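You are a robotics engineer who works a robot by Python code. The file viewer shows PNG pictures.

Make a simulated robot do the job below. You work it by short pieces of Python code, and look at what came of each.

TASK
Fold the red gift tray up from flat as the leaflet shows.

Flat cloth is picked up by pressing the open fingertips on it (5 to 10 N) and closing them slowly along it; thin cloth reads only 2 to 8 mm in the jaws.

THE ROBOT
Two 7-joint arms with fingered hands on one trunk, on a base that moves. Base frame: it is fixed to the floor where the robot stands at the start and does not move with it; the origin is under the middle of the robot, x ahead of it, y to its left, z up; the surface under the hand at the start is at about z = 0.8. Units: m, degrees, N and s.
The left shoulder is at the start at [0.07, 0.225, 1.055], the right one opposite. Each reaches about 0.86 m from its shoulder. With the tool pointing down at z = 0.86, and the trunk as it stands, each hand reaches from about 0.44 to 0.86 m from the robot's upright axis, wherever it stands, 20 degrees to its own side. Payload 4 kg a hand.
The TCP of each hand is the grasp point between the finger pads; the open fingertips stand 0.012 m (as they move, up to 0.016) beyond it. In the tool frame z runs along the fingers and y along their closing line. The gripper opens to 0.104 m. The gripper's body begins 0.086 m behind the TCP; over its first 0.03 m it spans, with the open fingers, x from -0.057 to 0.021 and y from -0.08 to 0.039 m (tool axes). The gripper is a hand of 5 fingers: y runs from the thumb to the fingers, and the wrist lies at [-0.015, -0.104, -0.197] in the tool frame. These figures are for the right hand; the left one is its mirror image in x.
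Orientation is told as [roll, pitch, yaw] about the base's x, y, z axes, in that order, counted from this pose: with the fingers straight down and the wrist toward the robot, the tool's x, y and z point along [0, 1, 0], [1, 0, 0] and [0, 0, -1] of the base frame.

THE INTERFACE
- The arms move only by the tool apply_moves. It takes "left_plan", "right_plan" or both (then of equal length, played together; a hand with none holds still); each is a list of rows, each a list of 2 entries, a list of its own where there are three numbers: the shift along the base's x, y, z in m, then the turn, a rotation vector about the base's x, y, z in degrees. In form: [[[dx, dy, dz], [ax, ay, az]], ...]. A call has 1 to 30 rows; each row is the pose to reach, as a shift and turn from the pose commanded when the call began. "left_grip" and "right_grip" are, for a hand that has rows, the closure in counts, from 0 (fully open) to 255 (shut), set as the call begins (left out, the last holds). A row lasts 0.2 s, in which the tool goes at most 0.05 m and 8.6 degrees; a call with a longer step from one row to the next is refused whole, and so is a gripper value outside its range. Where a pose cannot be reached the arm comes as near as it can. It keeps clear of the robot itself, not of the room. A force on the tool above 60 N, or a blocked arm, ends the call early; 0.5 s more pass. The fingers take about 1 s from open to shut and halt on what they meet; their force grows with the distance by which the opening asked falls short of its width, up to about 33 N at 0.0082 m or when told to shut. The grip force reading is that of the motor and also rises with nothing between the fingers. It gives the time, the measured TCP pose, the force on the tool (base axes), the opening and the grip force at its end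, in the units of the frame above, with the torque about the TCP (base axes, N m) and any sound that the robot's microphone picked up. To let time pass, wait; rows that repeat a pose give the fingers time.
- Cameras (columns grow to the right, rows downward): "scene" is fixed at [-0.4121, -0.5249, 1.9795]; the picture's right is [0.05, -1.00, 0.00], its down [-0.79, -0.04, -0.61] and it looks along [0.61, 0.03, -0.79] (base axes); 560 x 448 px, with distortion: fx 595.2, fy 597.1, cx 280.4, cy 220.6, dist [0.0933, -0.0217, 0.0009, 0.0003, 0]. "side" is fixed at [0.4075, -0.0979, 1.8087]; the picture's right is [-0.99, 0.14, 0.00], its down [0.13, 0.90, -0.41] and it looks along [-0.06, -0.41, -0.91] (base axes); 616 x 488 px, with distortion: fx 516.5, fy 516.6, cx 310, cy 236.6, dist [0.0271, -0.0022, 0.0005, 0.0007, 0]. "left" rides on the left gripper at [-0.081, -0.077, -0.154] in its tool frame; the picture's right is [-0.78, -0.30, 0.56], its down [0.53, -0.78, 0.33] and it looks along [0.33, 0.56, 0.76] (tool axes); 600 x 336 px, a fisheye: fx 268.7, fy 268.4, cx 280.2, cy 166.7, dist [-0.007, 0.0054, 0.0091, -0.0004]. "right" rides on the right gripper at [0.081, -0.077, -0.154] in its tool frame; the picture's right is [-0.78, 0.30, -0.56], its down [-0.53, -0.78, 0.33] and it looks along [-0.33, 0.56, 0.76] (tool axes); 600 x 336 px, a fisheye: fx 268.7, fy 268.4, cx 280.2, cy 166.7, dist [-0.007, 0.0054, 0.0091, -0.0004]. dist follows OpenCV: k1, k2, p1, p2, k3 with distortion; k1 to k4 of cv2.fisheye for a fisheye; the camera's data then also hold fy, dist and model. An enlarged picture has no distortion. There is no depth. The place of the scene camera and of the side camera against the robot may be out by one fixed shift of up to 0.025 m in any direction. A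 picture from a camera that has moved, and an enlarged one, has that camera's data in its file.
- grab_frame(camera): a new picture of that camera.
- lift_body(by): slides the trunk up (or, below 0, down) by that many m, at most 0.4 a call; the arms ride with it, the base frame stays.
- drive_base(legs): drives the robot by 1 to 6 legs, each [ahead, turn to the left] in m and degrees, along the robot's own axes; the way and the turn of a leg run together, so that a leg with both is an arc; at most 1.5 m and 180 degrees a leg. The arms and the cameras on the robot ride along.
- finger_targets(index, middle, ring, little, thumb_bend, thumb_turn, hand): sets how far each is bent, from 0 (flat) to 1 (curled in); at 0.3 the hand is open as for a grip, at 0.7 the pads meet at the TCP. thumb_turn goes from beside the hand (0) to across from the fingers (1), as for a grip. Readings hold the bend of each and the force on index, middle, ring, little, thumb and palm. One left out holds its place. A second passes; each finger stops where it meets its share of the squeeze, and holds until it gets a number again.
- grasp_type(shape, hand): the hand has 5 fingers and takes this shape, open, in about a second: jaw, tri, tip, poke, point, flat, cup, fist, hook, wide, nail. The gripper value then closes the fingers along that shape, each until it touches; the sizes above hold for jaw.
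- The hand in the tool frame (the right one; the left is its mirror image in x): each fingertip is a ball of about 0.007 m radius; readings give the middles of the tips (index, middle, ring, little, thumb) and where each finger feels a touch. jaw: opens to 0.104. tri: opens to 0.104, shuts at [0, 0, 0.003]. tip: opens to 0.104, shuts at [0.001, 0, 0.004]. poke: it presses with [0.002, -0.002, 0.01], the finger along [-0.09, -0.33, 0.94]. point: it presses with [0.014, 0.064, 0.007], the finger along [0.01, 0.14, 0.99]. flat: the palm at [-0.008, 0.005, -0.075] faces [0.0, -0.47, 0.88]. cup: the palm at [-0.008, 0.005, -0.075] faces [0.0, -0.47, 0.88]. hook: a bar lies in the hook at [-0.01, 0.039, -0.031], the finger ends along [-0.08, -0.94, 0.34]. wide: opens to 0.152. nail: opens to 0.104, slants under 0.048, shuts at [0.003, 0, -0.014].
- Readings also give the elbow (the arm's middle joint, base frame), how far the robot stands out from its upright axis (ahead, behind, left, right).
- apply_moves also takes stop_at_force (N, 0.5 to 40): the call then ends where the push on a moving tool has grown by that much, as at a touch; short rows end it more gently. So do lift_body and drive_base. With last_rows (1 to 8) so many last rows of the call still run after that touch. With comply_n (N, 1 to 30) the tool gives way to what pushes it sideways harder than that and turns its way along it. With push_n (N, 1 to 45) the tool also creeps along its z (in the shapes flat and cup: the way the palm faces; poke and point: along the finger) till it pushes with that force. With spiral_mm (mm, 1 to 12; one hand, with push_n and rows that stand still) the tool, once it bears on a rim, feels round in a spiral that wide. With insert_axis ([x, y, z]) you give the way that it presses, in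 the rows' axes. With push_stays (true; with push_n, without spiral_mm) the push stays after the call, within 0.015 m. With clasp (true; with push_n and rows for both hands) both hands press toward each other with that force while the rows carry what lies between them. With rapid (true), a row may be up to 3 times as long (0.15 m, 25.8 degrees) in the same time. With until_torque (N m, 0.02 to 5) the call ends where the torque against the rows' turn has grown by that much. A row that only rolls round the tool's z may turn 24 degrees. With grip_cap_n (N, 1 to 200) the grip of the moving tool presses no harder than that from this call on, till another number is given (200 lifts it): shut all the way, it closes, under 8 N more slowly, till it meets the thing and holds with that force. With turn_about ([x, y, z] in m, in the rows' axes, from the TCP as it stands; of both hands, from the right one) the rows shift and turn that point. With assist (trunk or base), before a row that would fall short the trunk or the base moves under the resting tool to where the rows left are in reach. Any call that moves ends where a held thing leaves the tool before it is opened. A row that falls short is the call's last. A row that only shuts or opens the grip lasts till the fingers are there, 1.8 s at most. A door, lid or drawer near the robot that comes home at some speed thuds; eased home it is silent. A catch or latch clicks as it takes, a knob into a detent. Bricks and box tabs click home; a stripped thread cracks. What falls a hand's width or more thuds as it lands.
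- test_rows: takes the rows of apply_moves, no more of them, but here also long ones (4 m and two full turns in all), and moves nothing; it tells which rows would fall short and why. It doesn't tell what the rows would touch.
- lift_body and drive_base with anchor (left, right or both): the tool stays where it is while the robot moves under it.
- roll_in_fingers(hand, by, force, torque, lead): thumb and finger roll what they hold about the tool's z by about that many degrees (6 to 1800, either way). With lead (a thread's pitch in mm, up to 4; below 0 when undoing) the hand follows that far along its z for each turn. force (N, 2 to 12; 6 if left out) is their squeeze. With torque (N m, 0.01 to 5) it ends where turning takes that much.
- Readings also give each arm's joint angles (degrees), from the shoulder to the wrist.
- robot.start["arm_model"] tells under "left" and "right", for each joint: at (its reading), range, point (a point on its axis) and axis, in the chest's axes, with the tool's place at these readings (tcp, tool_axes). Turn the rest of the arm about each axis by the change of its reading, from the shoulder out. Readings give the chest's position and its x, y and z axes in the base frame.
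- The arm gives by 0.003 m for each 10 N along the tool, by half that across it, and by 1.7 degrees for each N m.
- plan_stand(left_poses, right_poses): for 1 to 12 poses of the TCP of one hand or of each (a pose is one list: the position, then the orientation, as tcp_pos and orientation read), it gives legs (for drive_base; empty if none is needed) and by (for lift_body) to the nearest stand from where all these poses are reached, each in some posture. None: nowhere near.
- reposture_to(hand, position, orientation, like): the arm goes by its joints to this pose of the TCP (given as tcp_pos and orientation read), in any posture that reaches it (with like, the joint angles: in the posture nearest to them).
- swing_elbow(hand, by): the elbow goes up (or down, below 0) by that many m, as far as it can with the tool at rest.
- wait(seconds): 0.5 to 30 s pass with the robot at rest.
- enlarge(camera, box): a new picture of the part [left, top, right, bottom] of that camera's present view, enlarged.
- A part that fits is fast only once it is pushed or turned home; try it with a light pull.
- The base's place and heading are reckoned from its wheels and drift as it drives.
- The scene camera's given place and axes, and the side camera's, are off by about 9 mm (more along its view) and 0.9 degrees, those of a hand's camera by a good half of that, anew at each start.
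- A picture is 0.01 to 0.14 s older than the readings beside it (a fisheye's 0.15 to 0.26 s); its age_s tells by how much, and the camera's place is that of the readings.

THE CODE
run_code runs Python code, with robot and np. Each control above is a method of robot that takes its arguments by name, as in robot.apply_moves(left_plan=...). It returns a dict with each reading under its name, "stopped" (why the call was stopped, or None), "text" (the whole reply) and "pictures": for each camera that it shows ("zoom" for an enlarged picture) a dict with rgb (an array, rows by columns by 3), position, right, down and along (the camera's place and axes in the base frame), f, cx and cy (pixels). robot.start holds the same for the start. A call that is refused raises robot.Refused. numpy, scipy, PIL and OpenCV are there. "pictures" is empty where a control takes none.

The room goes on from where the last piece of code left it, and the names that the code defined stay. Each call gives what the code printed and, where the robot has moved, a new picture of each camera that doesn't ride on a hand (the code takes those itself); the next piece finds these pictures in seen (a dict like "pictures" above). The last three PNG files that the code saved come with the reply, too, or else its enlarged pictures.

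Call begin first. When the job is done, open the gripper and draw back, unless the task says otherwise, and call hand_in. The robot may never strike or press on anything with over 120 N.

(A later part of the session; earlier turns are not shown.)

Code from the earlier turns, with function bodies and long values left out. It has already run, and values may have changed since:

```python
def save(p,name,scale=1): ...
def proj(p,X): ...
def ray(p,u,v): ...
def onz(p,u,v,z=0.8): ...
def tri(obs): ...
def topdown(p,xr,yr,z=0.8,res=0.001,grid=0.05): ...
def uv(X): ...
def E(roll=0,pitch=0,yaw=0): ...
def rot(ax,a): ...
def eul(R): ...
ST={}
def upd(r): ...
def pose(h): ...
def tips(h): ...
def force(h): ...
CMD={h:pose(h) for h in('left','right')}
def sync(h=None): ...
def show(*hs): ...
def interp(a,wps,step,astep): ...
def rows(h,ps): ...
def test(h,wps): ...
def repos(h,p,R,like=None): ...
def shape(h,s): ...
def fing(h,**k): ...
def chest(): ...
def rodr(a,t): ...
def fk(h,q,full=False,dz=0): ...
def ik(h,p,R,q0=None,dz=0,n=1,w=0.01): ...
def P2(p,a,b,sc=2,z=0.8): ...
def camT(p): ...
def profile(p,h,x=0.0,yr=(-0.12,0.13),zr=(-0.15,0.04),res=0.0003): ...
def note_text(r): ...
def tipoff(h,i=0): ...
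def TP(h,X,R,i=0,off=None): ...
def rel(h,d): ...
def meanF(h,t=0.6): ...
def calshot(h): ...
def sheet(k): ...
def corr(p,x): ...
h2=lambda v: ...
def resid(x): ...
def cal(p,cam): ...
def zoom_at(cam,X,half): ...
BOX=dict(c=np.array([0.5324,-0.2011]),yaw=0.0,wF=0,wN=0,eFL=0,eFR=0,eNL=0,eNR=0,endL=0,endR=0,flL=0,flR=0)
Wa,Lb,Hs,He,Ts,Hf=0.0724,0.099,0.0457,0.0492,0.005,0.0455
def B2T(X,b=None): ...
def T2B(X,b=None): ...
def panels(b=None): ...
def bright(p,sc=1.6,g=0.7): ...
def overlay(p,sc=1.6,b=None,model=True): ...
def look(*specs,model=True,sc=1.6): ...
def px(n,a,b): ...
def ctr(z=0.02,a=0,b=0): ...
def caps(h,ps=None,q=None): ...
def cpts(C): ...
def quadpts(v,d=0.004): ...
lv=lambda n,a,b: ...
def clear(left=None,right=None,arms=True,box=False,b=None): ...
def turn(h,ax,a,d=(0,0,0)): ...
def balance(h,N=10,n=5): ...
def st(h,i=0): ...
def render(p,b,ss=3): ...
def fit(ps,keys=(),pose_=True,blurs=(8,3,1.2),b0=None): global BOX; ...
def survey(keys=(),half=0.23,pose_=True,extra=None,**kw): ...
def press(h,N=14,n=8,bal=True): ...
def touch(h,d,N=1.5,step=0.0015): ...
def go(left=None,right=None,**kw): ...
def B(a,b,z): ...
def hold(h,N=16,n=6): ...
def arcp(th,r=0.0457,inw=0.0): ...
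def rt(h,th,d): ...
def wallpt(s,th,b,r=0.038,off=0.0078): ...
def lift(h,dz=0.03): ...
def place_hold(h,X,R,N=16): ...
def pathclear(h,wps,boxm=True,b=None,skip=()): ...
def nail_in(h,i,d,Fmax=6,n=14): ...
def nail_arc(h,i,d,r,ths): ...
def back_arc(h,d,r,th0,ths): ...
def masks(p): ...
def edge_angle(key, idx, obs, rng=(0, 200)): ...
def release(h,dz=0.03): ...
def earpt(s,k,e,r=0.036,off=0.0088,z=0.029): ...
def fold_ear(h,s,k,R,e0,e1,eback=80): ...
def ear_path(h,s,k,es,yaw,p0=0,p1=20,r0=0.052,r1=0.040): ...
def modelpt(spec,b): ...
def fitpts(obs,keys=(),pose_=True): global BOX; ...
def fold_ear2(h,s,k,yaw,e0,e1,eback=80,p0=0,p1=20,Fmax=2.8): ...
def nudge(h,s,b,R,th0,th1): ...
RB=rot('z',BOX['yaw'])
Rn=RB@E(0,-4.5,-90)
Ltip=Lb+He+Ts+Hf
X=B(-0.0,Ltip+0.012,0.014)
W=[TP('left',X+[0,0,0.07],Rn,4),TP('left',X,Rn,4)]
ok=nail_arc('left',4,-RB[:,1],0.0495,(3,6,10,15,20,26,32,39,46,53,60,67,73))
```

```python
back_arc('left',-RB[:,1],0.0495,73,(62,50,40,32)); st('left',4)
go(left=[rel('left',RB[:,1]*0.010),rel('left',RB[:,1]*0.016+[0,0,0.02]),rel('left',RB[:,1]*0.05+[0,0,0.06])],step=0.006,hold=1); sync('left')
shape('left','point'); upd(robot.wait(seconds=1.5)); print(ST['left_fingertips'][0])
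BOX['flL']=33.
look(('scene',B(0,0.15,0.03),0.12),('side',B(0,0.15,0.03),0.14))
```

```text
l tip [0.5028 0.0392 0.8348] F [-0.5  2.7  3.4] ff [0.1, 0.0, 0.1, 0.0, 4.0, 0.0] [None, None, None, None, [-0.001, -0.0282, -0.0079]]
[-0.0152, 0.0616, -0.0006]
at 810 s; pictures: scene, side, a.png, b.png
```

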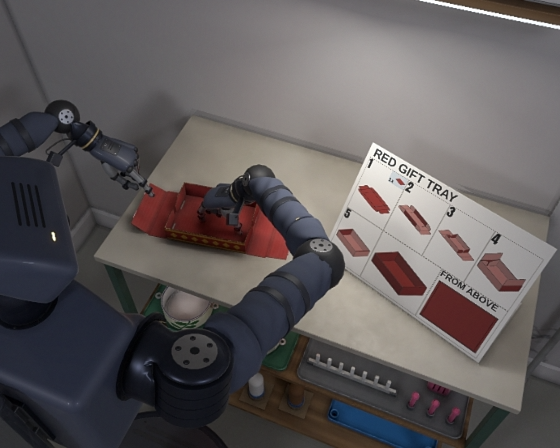

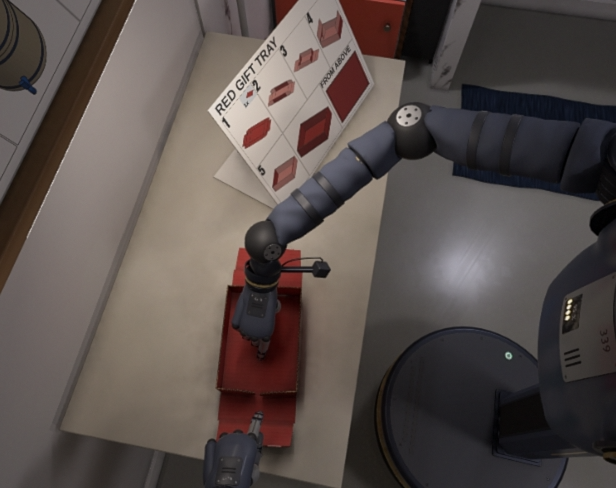

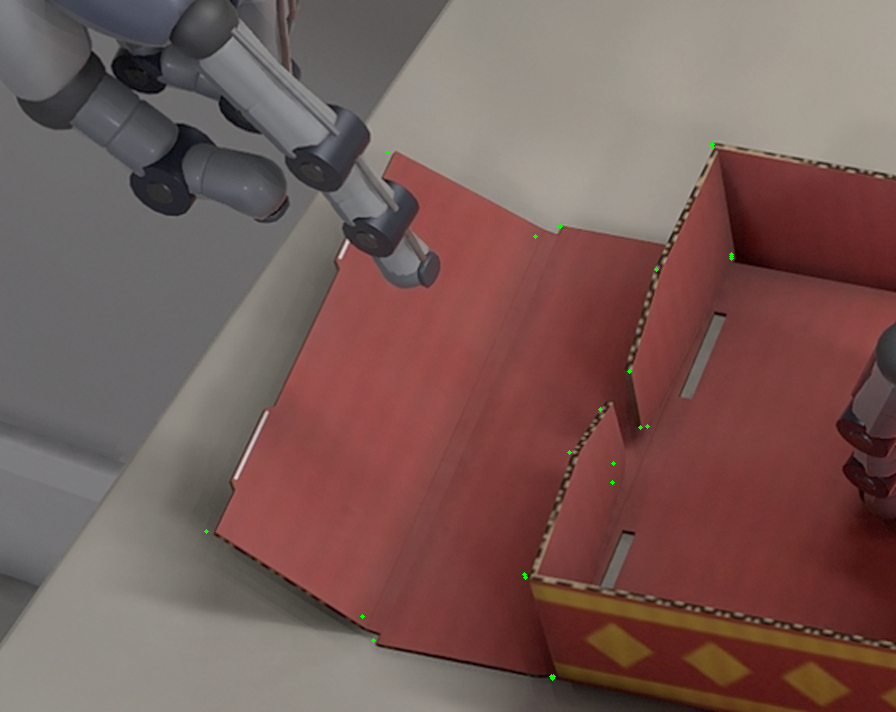

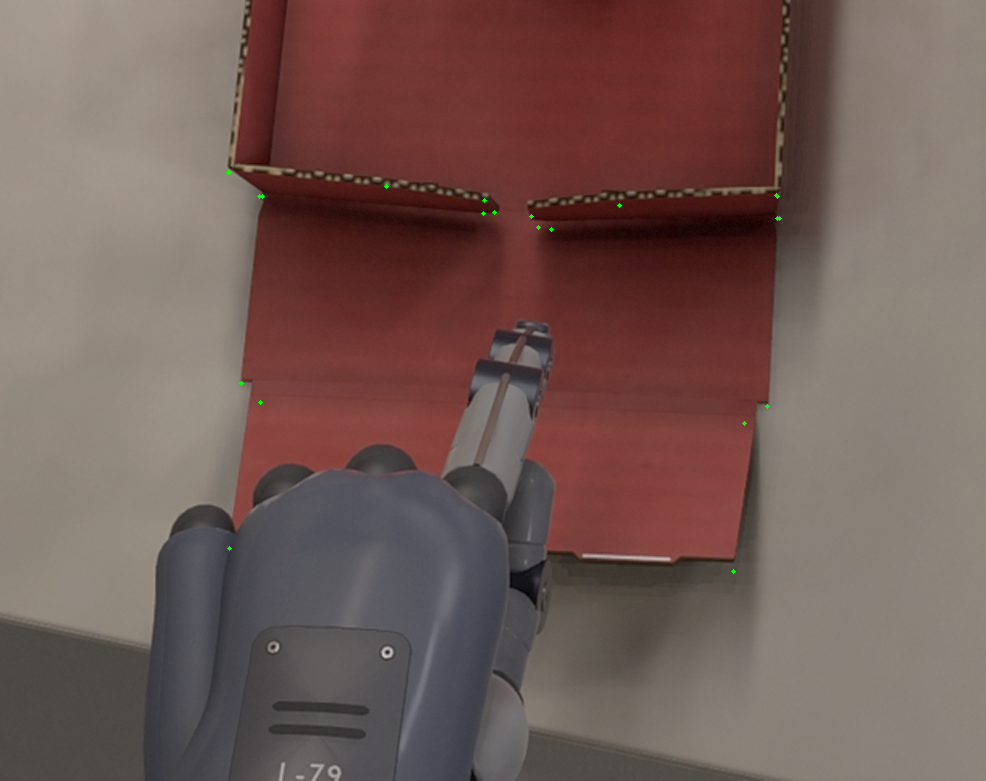

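```python
Ts=0.004; Hf=0.0465
def endpt(k,th,ph,s,off=0.0095,a=0.0):
    dd=lambda t:np.array([np.cos(np.radians(t)),np.sin(np.radians(t))])
    x=np.array([Lb,0.0015])+dd(th)*He+dd(th+ph/2)*Ts+dd(th+ph)*s+dd(th+ph-90)*off
    return B(a,k*x[0],x[1])
fitpts([('a',703,355,'slot',0),('a',378,644,'endL',2),('a',558,228,'endL',1),('b',243,380,'endL',1),('b',769,403,'endL',2),('a',216,535,'flL',2),('a',393,153,'flL',1),('b',735,559,'flL',2)],['flL'])
RB=rot('z',BOX['yaw']); Rp=RB@E(0,-15,-90)
SEQ=[(0,36),(8,44),(18,51),(30,55),(42,55),(54,55),(66,55),(78,55),(90,55)]
def pass2(h,k,R,seq,a0=36):
    return [TP(h,endpt(k,t,p,0.040-0.007*np.radians(t+p-a0)),R) for t,p in seq]
P2_=pass2('left',1,Rp,SEQ)
x0=(P2_[0][0]+RB[:,1]*0.018,Rp)
W=[(x0[0]+[0,0,0.07],Rp),x0]; res=pathclear('left',W)
for (t,p),x in list(zip(SEQ,P2_))[::2]: print(t,clear(x,None,box=True,b={**BOX,'endL':t,'flL':p})[28:],ik('left',*x)[0][2])
go(left=W,step=0.02,hold=1); sync('left')
for x in P2_[:5]:
    go(left=[x],step=0.003,hold=1); st('left')
    if max(ST['left_finger forces'])>5: break
BOX['endL'],BOX['flL']=SEQ[4]
look(('scene',B(0,0.13,0.03),0.12),('side',B(0,0.13,0.03),0.14))
```

```text
{'c': [0.5358, -0.1507], 'yaw': 9.8, 'wF': 88.5, 'wN': 89.5, 'eFL': 88.0, 'eFR': 91.2, 'eNL': 85.0, 'eNR': 89.2, 'endL': 0.0, 'endR': 0.0, 'flL': 35.2, 'flR': 0.0} [-0.3 -0.1 -0.1 -0.1  0.9 -0.   0.2  0.1  0.2 -1.  -0.8 -0.8 -0.4 -0.4
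  0.5  0.1]
path left 10 jm 38 {'table': (0.011, 'f0', 9)}
0 ), 'l:f0-flL': -0.002, 'right-leaf': ('fore', (0.158)), 'hands': ('f0', 'f0', (0.145))} 42
18 ), 'l:f0-flL': 0.001, 'right-leaf': ('fore', (0.158)), 'hands': ('f0', 'f0', (0.128))} 44
42 ), 'l:f0-flL': 0.002, 'right-leaf': ('fore', (0.158)), 'hands': ('f0', 'f0', (0.103))} 45
66 ), 'l:f0-flL': 0.002, 'right-leaf': ('fore', (0.158)), 'hands': ('f0', 'palm', (0.073))} 45
90 ), 'l:f0-flL': 0.002, 'right-leaf': ('fore', (0.158)), 'hands': ('f0', 'palm', (0.043))} 50
l tip [0.5034 0.0377 0.8182] F [ 0.1 -0.2  0.9] ff [0.4, 0.0, 0.0, 0.1, 0.1, 0.0] [None, None, None, None, [-0.001, -0.0282, -0.0079]]
l tip [0.5042 0.0286 0.8343] F [-0.9 -0.1 -1.1] ff [0.4, 0.0, 0.0, 0.0, 0.0, 0.1] [[-0.0147, 0.0676, -0.0099], None, None, None, None]
l tip [0.5063 0.0186 0.8497] F [-0.1 -0.4  0. ] ff [0.5, 0.0, 0.1, 0.1, 0.0, 0.0] [[-0.0109, 0.069, -0.0032], None, None, None, None]
l tip [0.5094 0.0019 0.8622] F [-0.6  1.2  0. ] ff [1.0, 0.0, 0.0, 0.1, 0.0, 0.0] [[-0.0106, 0.0696, 0.0049], None, None, None, None]
l tip [ 0.5133 -0.0099  0.8716] F [-0.4  0.3  0.5] ff [1.1, 0.0, 0.0, 0.0, 0.0, 0.0] [[-0.0101, 0.0697, 0.0052], None, None, None, None]
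at 821 s; pictures: scene, side, a.png, b.png
```

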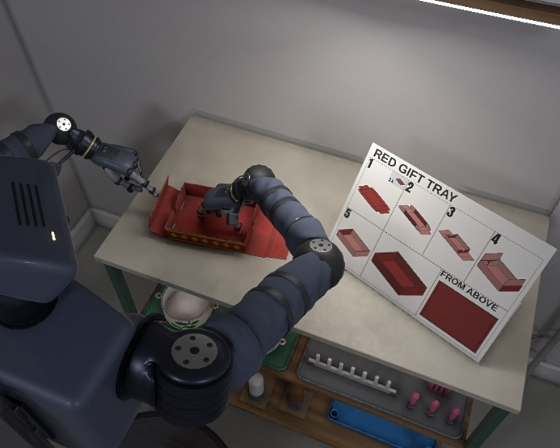

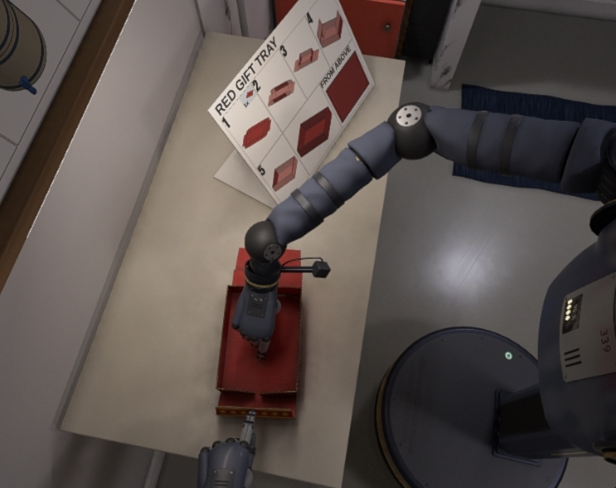

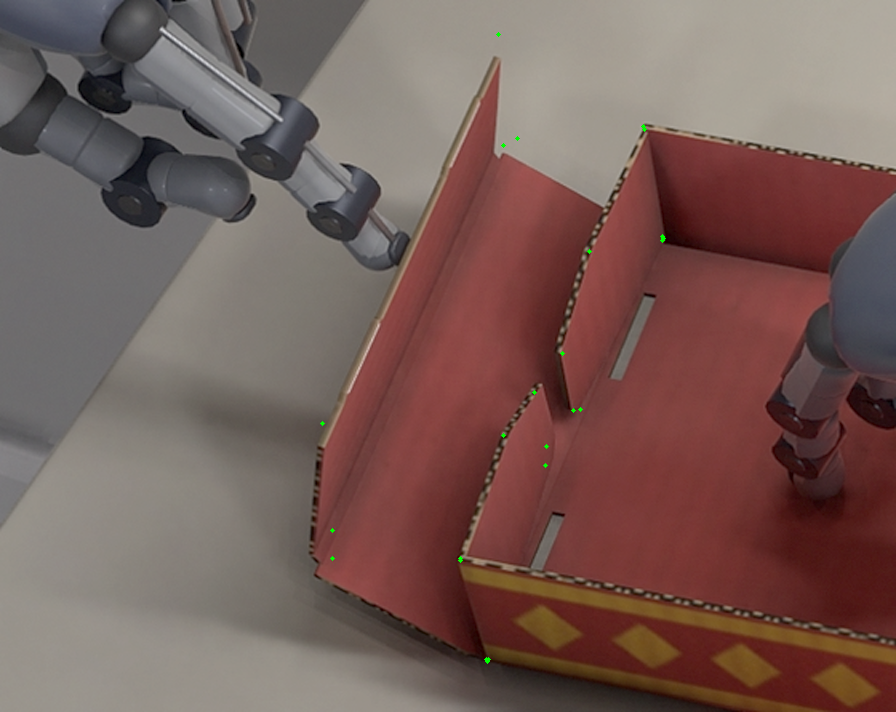

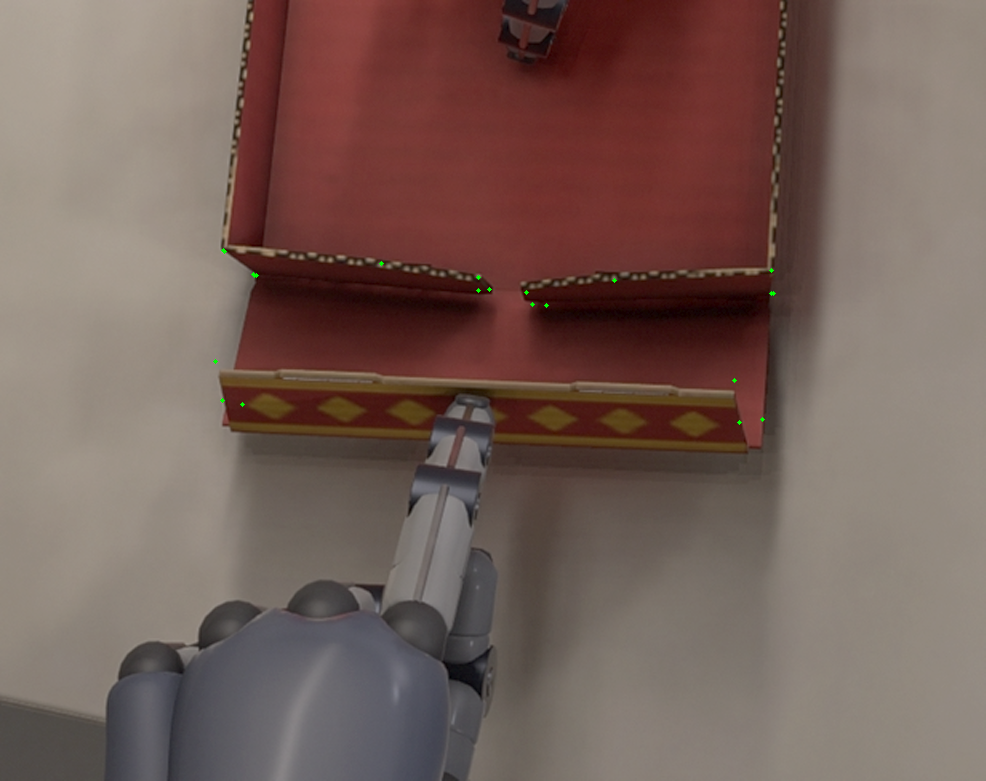

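```python
SEQ3=[(38,62,0.033),(44,55,0.024),(50,50,0.016),(60,48,0.013),(70,48,0.012),(80,48,0.011),(88,48,0.011)]
for t,p,s in SEQ3:
    go(left=[TP('left',endpt(1,t,p,s),Rp)],step=0.003,hold=1); print(t,end=' '); st('left')
    if max(ST['left_finger forces'])>5: break
BOX['endL'],BOX['flL']=t,p
look(('scene',B(0,0.11,0.04),0.12),('side',B(0,0.11,0.04),0.14))
```

```text
38 l tip [ 0.5116 -0.0093  0.8703] F [1.2 0.8 0.1] ff [1.0, 0.0, 0.0, 0.0, 0.0, 0.0] [[-0.0102, 0.0703, 0.0055], None, None, None, None]
44 l tip [ 0.5107 -0.01    0.8656] F [-0.2  1.3  0.5] ff [1.2, 0.0, 0.1, 0.0, 0.1, 0.1] [[-0.0106, 0.0701, 0.0051], None, None, None, None]
50 l tip [ 0.5134 -0.0138  0.8615] F [-1.7  0.9  0.4] ff [1.3, 0.0, 0.1, 0.0, 0.0, 0.0] [[-0.0099, 0.0688, 0.0055], None, None, None, None]
60 l tip [ 0.515  -0.021   0.8629] F [0.7 0.9 0.1] ff [1.4, 0.1, 0.0, 0.1, 0.1, 0.0] [[-0.0097, 0.069, 0.005], None, None, None, None]
70 l tip [ 0.514  -0.0357  0.8682] F [ 0.1 -0.3  0.4] ff [1.1, 0.1, 0.0, 0.1, 0.1, 0.1] [[-0.0109, 0.0691, 0.0048], None, None, None, None]
80 l tip [ 0.5194 -0.0433  0.8694] F [0.4 1.6 1.3] ff [1.2, 0.1, 0.0, 0.1, 0.0, 0.0] [[-0.0102, 0.0707, 0.0046], None, None, None, None]
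88 l tip [ 0.5175 -0.0528  0.8671] F [-0.3  0.4  0.9] ff [0.9, 0.0, 0.0, 0.1, 0.1, 0.0] [[-0.0143, 0.0648, 0.0059], None, None, None, None]
at 829 s; pictures: scene, side, a.png, b.png
```

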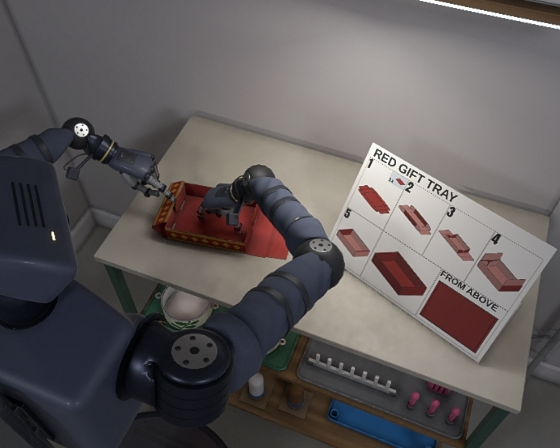

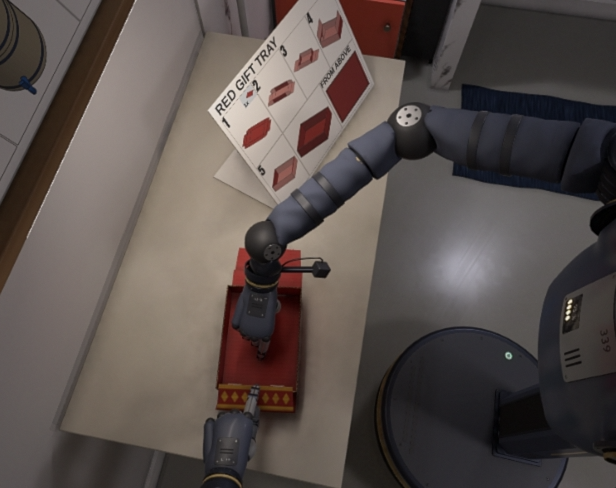

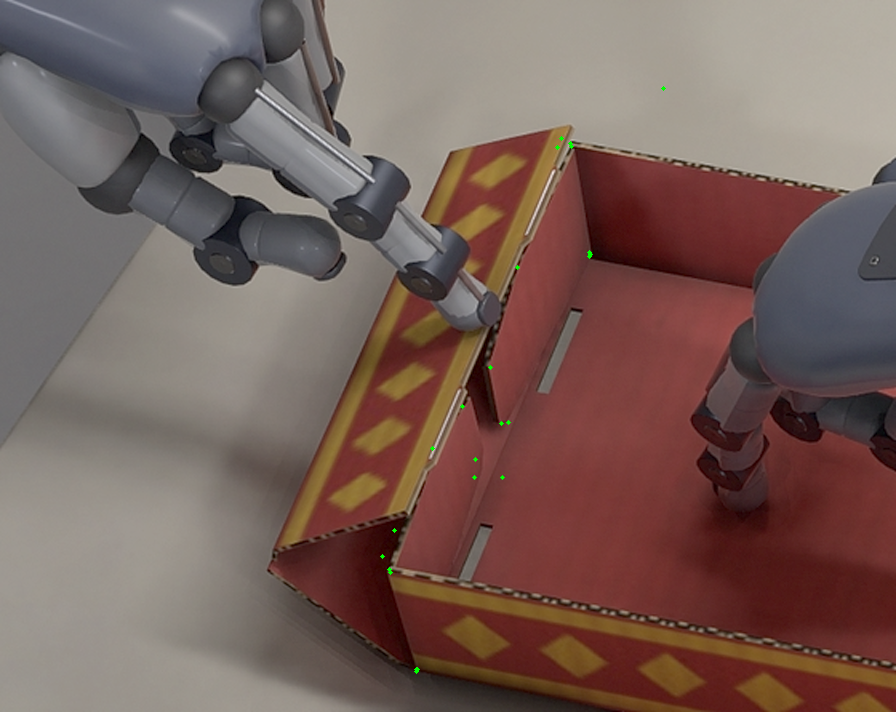

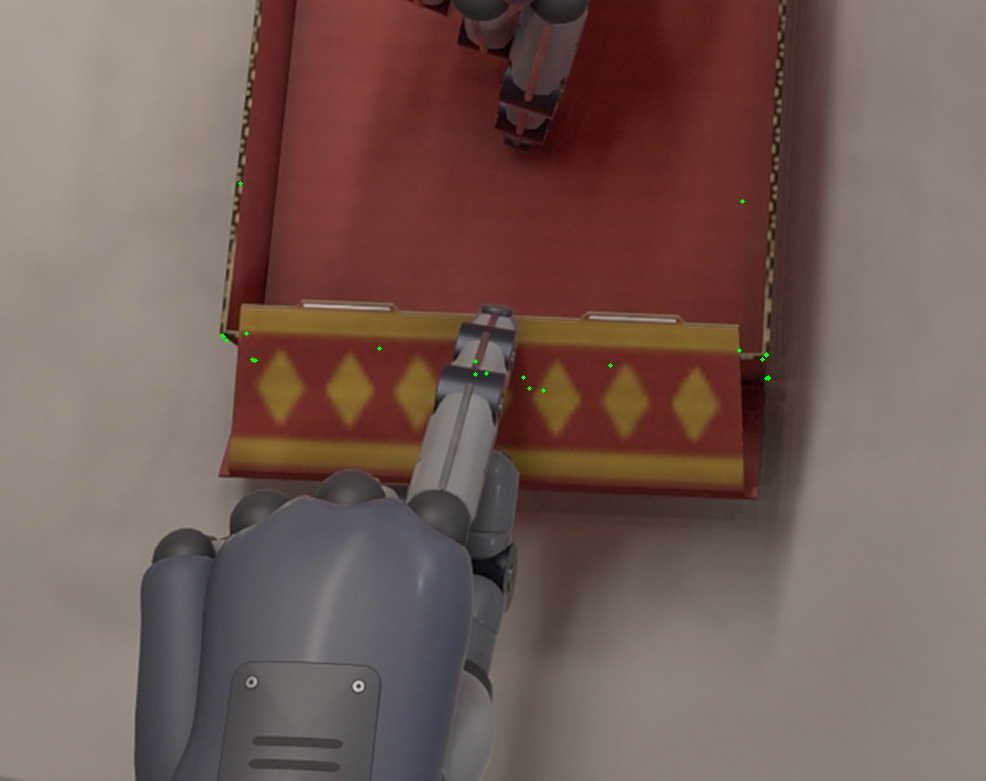

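```python
go(left=[TP('left',B(0,0.108,0.073),Rp),TP('left',B(0,0.125,0.076),Rp),TP('left',B(0,0.15,0.07),Rp),TP('left',B(0,0.18,0.06),Rp),TP('left',B(0,0.205,0.05),Rp)],step=0.004,hold=2); st('left')
BOX['endL'],BOX['flL']=20,62
look(('scene',B(0,0.12,0.03),0.12),('side',B(0,0.12,0.03),0.14))
```

```text
l tip [0.5003 0.0532 0.8513] F [ 0.6 -0.3  0.7] ff [0.0, 0.0, 0.0, 0.0, 0.0, 0.1]
at 836 s; pictures: scene, side, a.png, b.png
```

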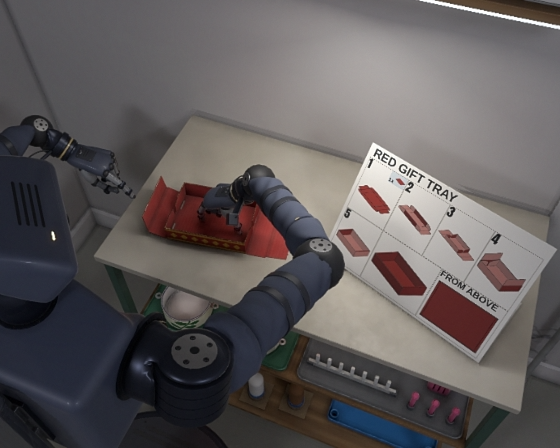

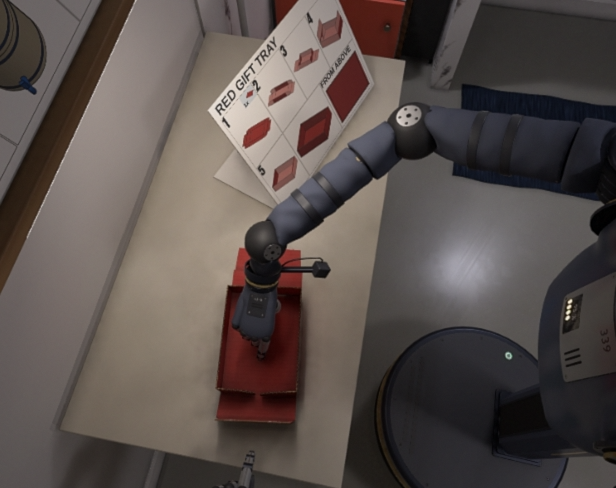

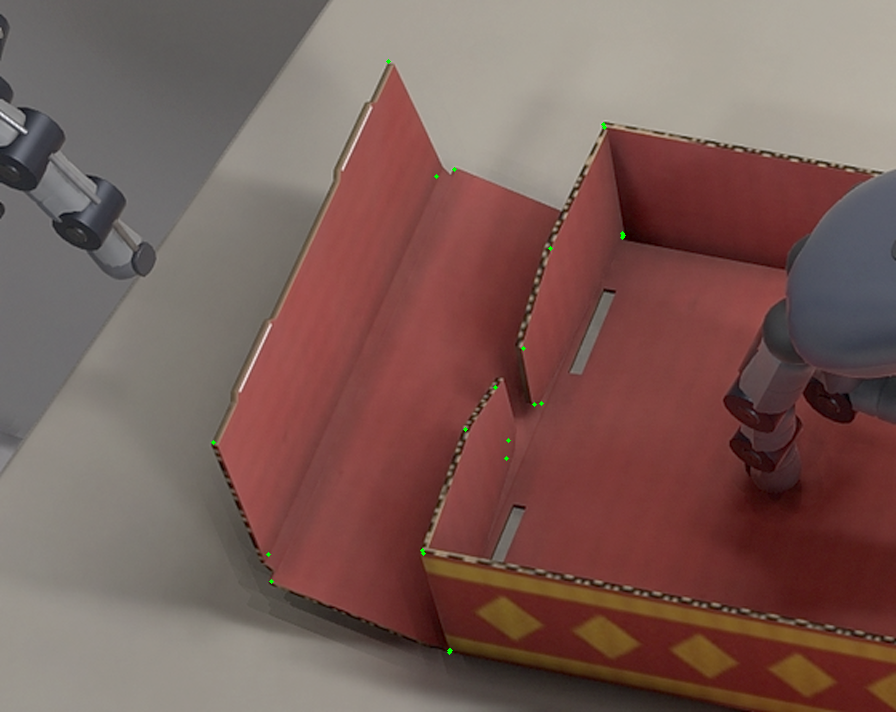

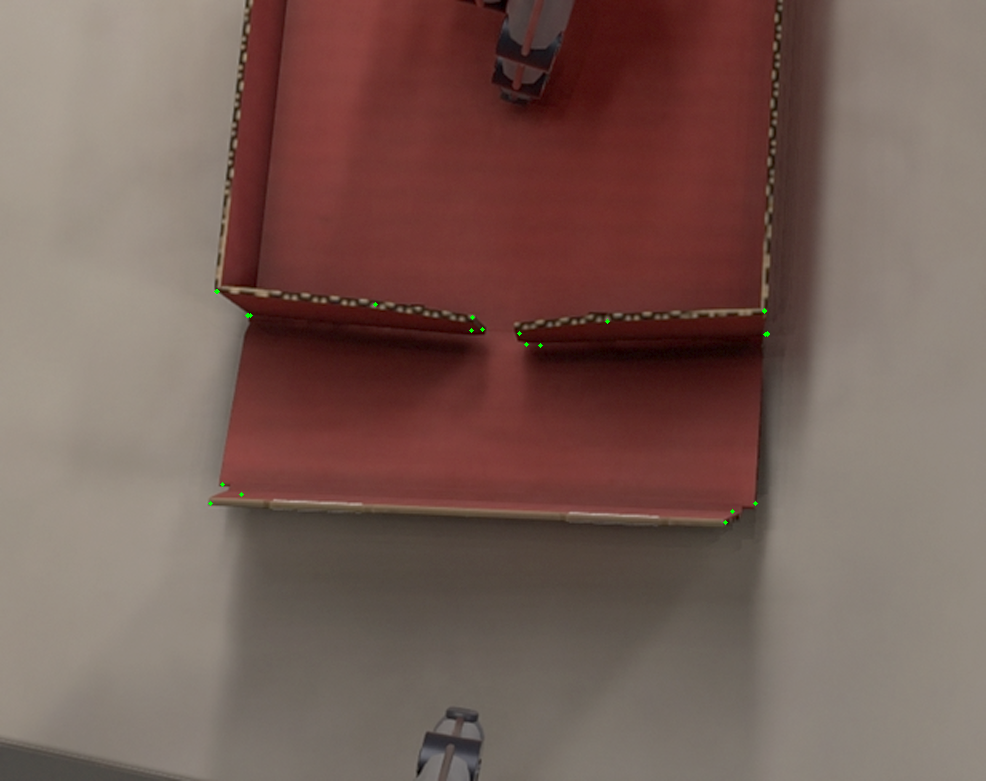

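```python
def ewpt(k,th,r,off=0.0095,a=0.0):
    t=np.radians(th); return B(a,k*(Lb+r*np.cos(t)+off*np.sin(t)),0.0015+r*np.sin(t)-off*np.cos(t))
BOX['endL'],BOX['flL']=18,65
Rp=RB@E(0,-10,-90)
W=[TP('left',B(0,0.19,0.03),Rp),TP('left',B(0,0.17,0.0100),Rp),TP('left',B(0,0.157,0.0100),Rp)]
res=pathclear('left',W); assert res['table'][0]>0.001
go(left=W,step=0.006,hold=1); st('left')
for th,r in ((20,0.0515),(27,0.049),(35,0.047),(45,0.045),(55,0.043),(65,0.042),(75,0.041),(83,0.040),(88,0.040)):
    go(left=[TP('left',ewpt(1,th,r),Rp)],step=0.003,hold=1); print(th,end=' '); st('left')
    if max(ST['left_finger forces'])>5: break
BOX['endL']=th
look(('scene',B(0,0.11,0.04),0.12),('side',B(0,0.11,0.04),0.14))
```

```text
path left 5 jm 42 {'table': (0.002, 'f0', 3), 'endL': (0.005, 'f0', 4), 'flL': (0.004, 'f0', 4)}
l tip [0.5083 0.0056 0.8087] F [ 0.7  0.2 -0.4] ff [0.0, 0.0, 0.1, 0.1, 0.1, 0.1] 
20 l tip [ 0.5097 -0.0038  0.8099] F [-0.6 -0.1  0.7] ff [0.4, 0.1, 0.0, 0.0, 0.0, 0.0] [[-0.014, 0.0681, -0.016], None, None, None, None]
27 l tip [ 0.5114 -0.0075  0.8143] F [0.2 0.8 0.1] ff [0.6, 0.0, 0.0, 0.0, 0.0, 0.1] [[-0.0147, 0.0663, -0.0117], None, None, None, None]
35 l tip [ 0.5113 -0.008   0.8205] F [1.3 0.6 0.5] ff [0.8, 0.1, 0.1, 0.0, 0.1, 0.0] [[-0.0138, 0.0688, -0.0113], None, None, None, None]
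45 l tip [ 0.5116 -0.0116  0.8249] F [ 0.3  0.7 -1.4] ff [0.9, 0.1, 0.0, 0.1, 0.0, 0.0] [[-0.0138, 0.0678, -0.0075], None, None, None, None]
55 l tip [ 0.5131 -0.0216  0.8311] F [ 0.5  1.2 -0.2] ff [1.2, 0.0, 0.0, 0.0, 0.0, 0.1] [[-0.014, 0.0693, -0.0064], None, None, None, None]
65 l tip [ 0.5146 -0.0251  0.8353] F [-0.1  1.1 -1.4] ff [1.3, 0.0, 0.0, 0.0, 0.0, 0.1] [[-0.0109, 0.0685, -0.0026], None, None, None, None]
75 l tip [ 0.5163 -0.0339  0.8369] F [-0.5  0.7 -1.2] ff [1.3, 0.0, 0.0, 0.0, 0.0, 0.1] [[-0.0112, 0.0697, -0.0021], None, None, None, None]
83 l tip [ 0.5164 -0.0376  0.8392] F [-0.6  0.6 -0.7] ff [1.1, 0.0, 0.1, 0.0, 0.1, 0.1] [[-0.0111, 0.07, -0.0027], None, None, None, None]
88 l tip [ 0.5171 -0.0403  0.8418] F [-0.4  0.9 -0.8] ff [1.1, 0.1, 0.0, 0.1, 0.0, 0.0] [[-0.0115, 0.07, -0.0023], None, None, None, None]
at 847 s; pictures: scene, side, a.png, b.png
```

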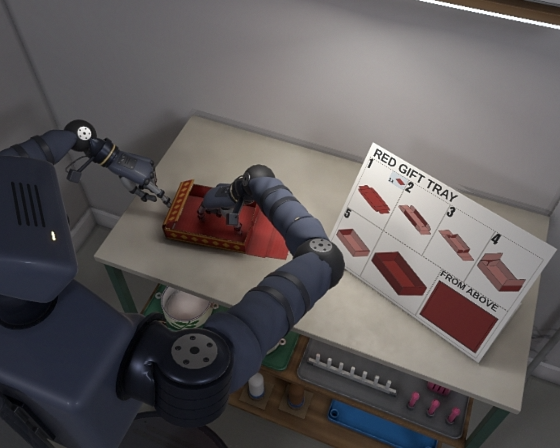

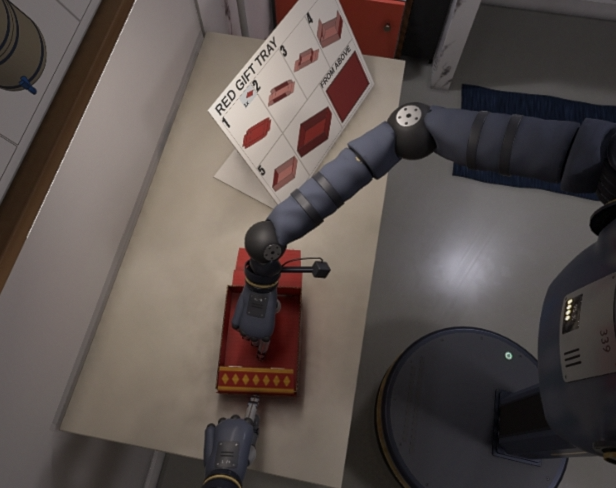

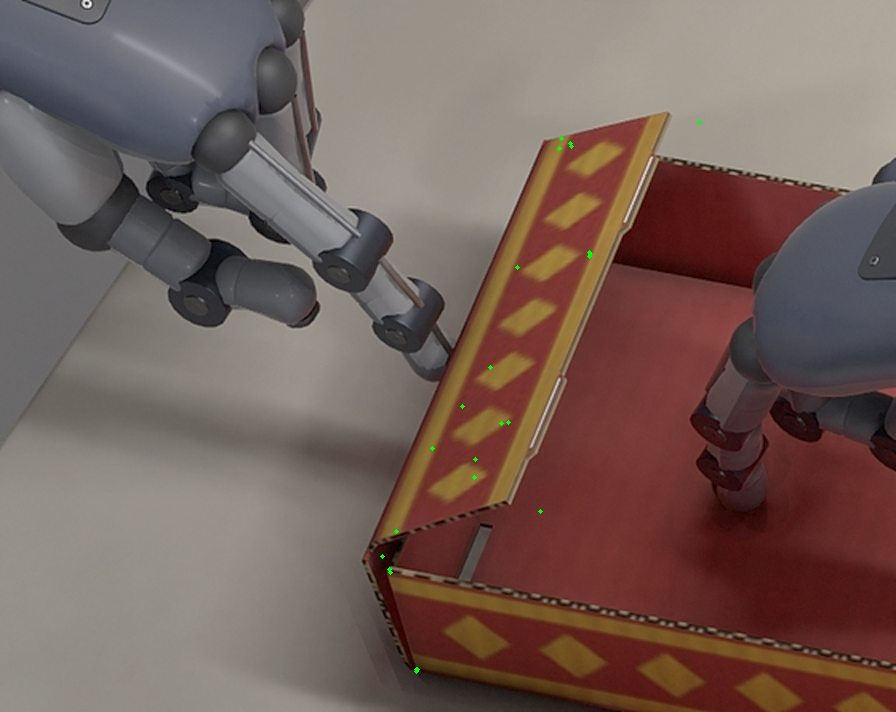

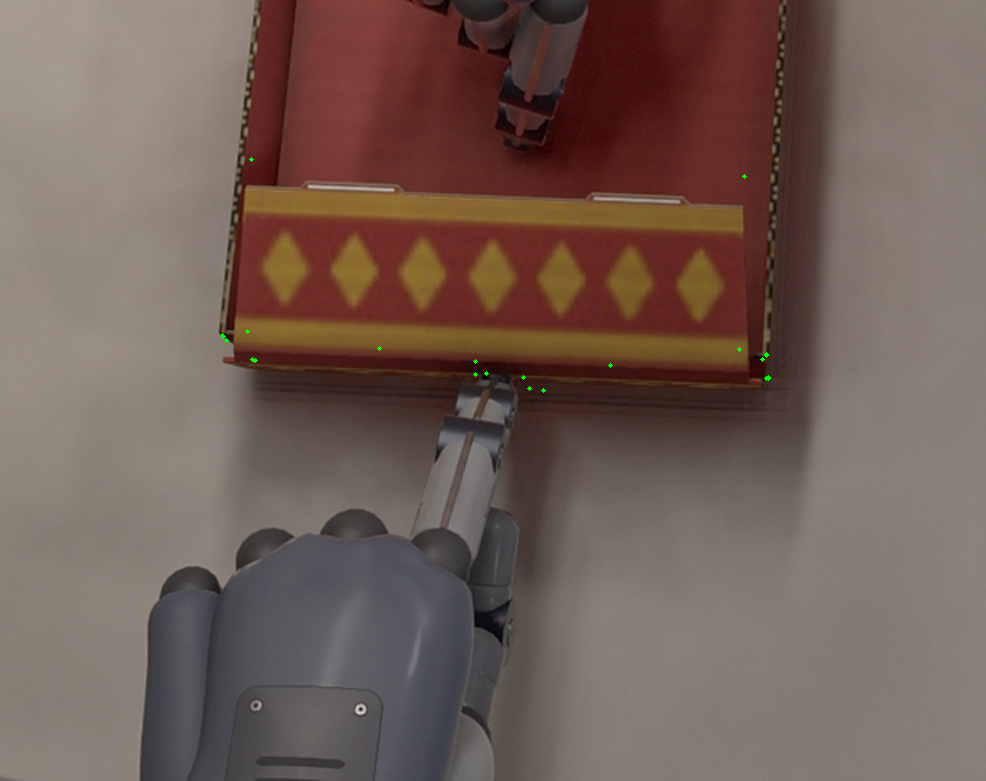

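```python
for th in (92,95,98,101,104,107):
    go(left=[TP('left',ewpt(1,th,0.040),Rp)],step=0.002,hold=2); print(th,T2B(tips('left')[0]).round(4),end=' '); st('left')
    if max(ST['left_finger forces'])>3.5: break
BOX['endL']=90
look(('scene',B(0,0.10,0.04),0.10),('side',B(0,0.10,0.04),0.11),model=False)
```

```text
92 [-0.0004  0.108   0.0428] l tip [ 0.517  -0.0444  0.8428] F [-1.3  1.1 -0.9] ff [1.0, 0.0, 0.1, 0.1, 0.1, 0.0] [[-0.0104, 0.0706, 0.0053], None, None, None, None]
95 [0.0004 0.1091 0.0434] l tip [ 0.5176 -0.0432  0.8434] F [-0.1  2.4  0.2] ff [2.3, 0.0, 0.0, 0.1, 0.1, 0.0] [[-0.0108, 0.0689, 0.0065], None, None, None, None]
98 [0.0003 0.1076 0.0425] l tip [ 0.5177 -0.0446  0.8425] F [-0.2  5.6  2.3] ff [5.7, 0.1, 0.0, 0.1, 0.0, 0.0] [[-0.0094, 0.0659, 0.0064], None, None, None, None]
at 850 s; pictures: scene, side, a.png, b.png
```

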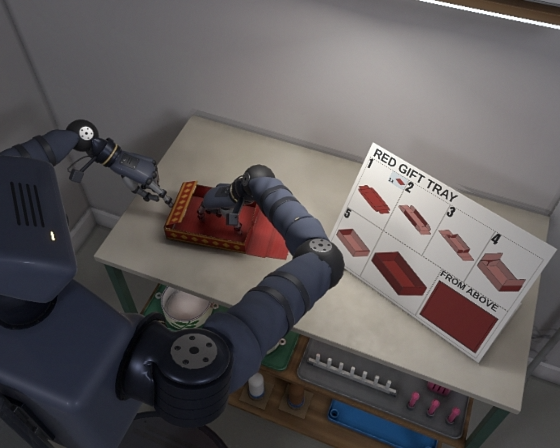

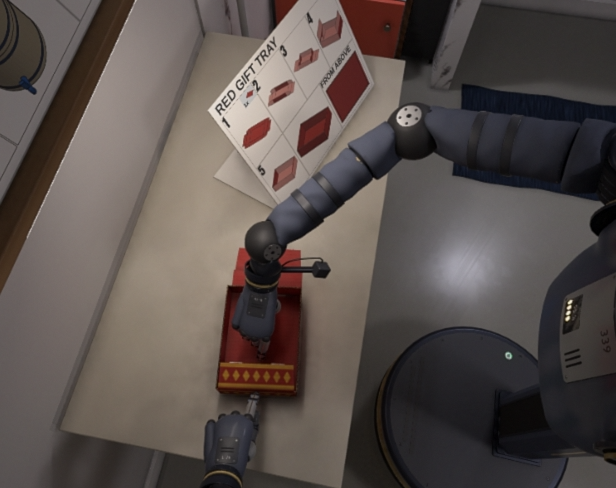

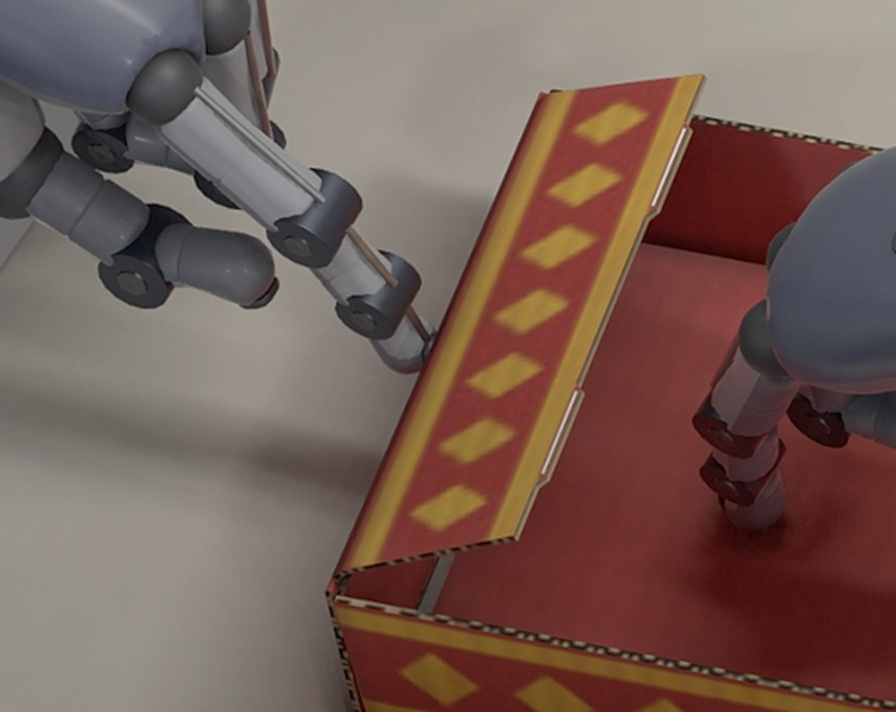

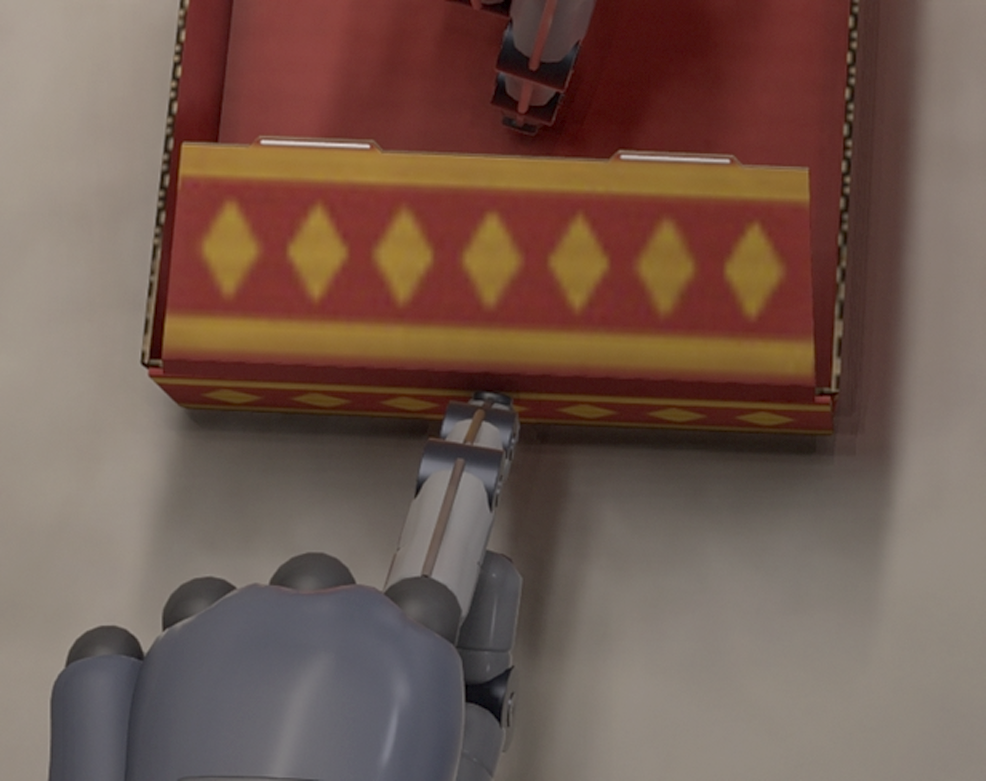

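```python
go(left=[TP('left',ewpt(1,t,0.040),Rp) for t in (88,78,68,58,50)]+[TP('left',B(0,0.17,0.04),Rp),TP('left',B(0,0.20,0.12),Rp)],step=0.005); sync('left')
release('right',0.03); go(right=[rel('right',(0,0,0.07)),((0.47,-0.33,1.0),RB@E(0,0,60))]); sync('right')
shape('left','tip'); go(left=[CMD['left']],left_grip=100,hold=8); print(ST['left_fingertips'])
BOX['endL']=63; BOX['flL']=62
look(('scene',ctr(0.03),0.2),('side',ctr(0.03,0,0.06),0.16),('side',ctr(0.03,0,-0.1),0.16))
```

```text
[[0.0, 0.0384, 0.0043], [0.0089, -0.0047, -0.0471], [0.0251, -0.0067, -0.0561], [0.0374, -0.0081, -0.0619], [0.0001, -0.039, 0.0035]]
at 868 s; pictures: scene, side, a.png, b.png, c.png
```

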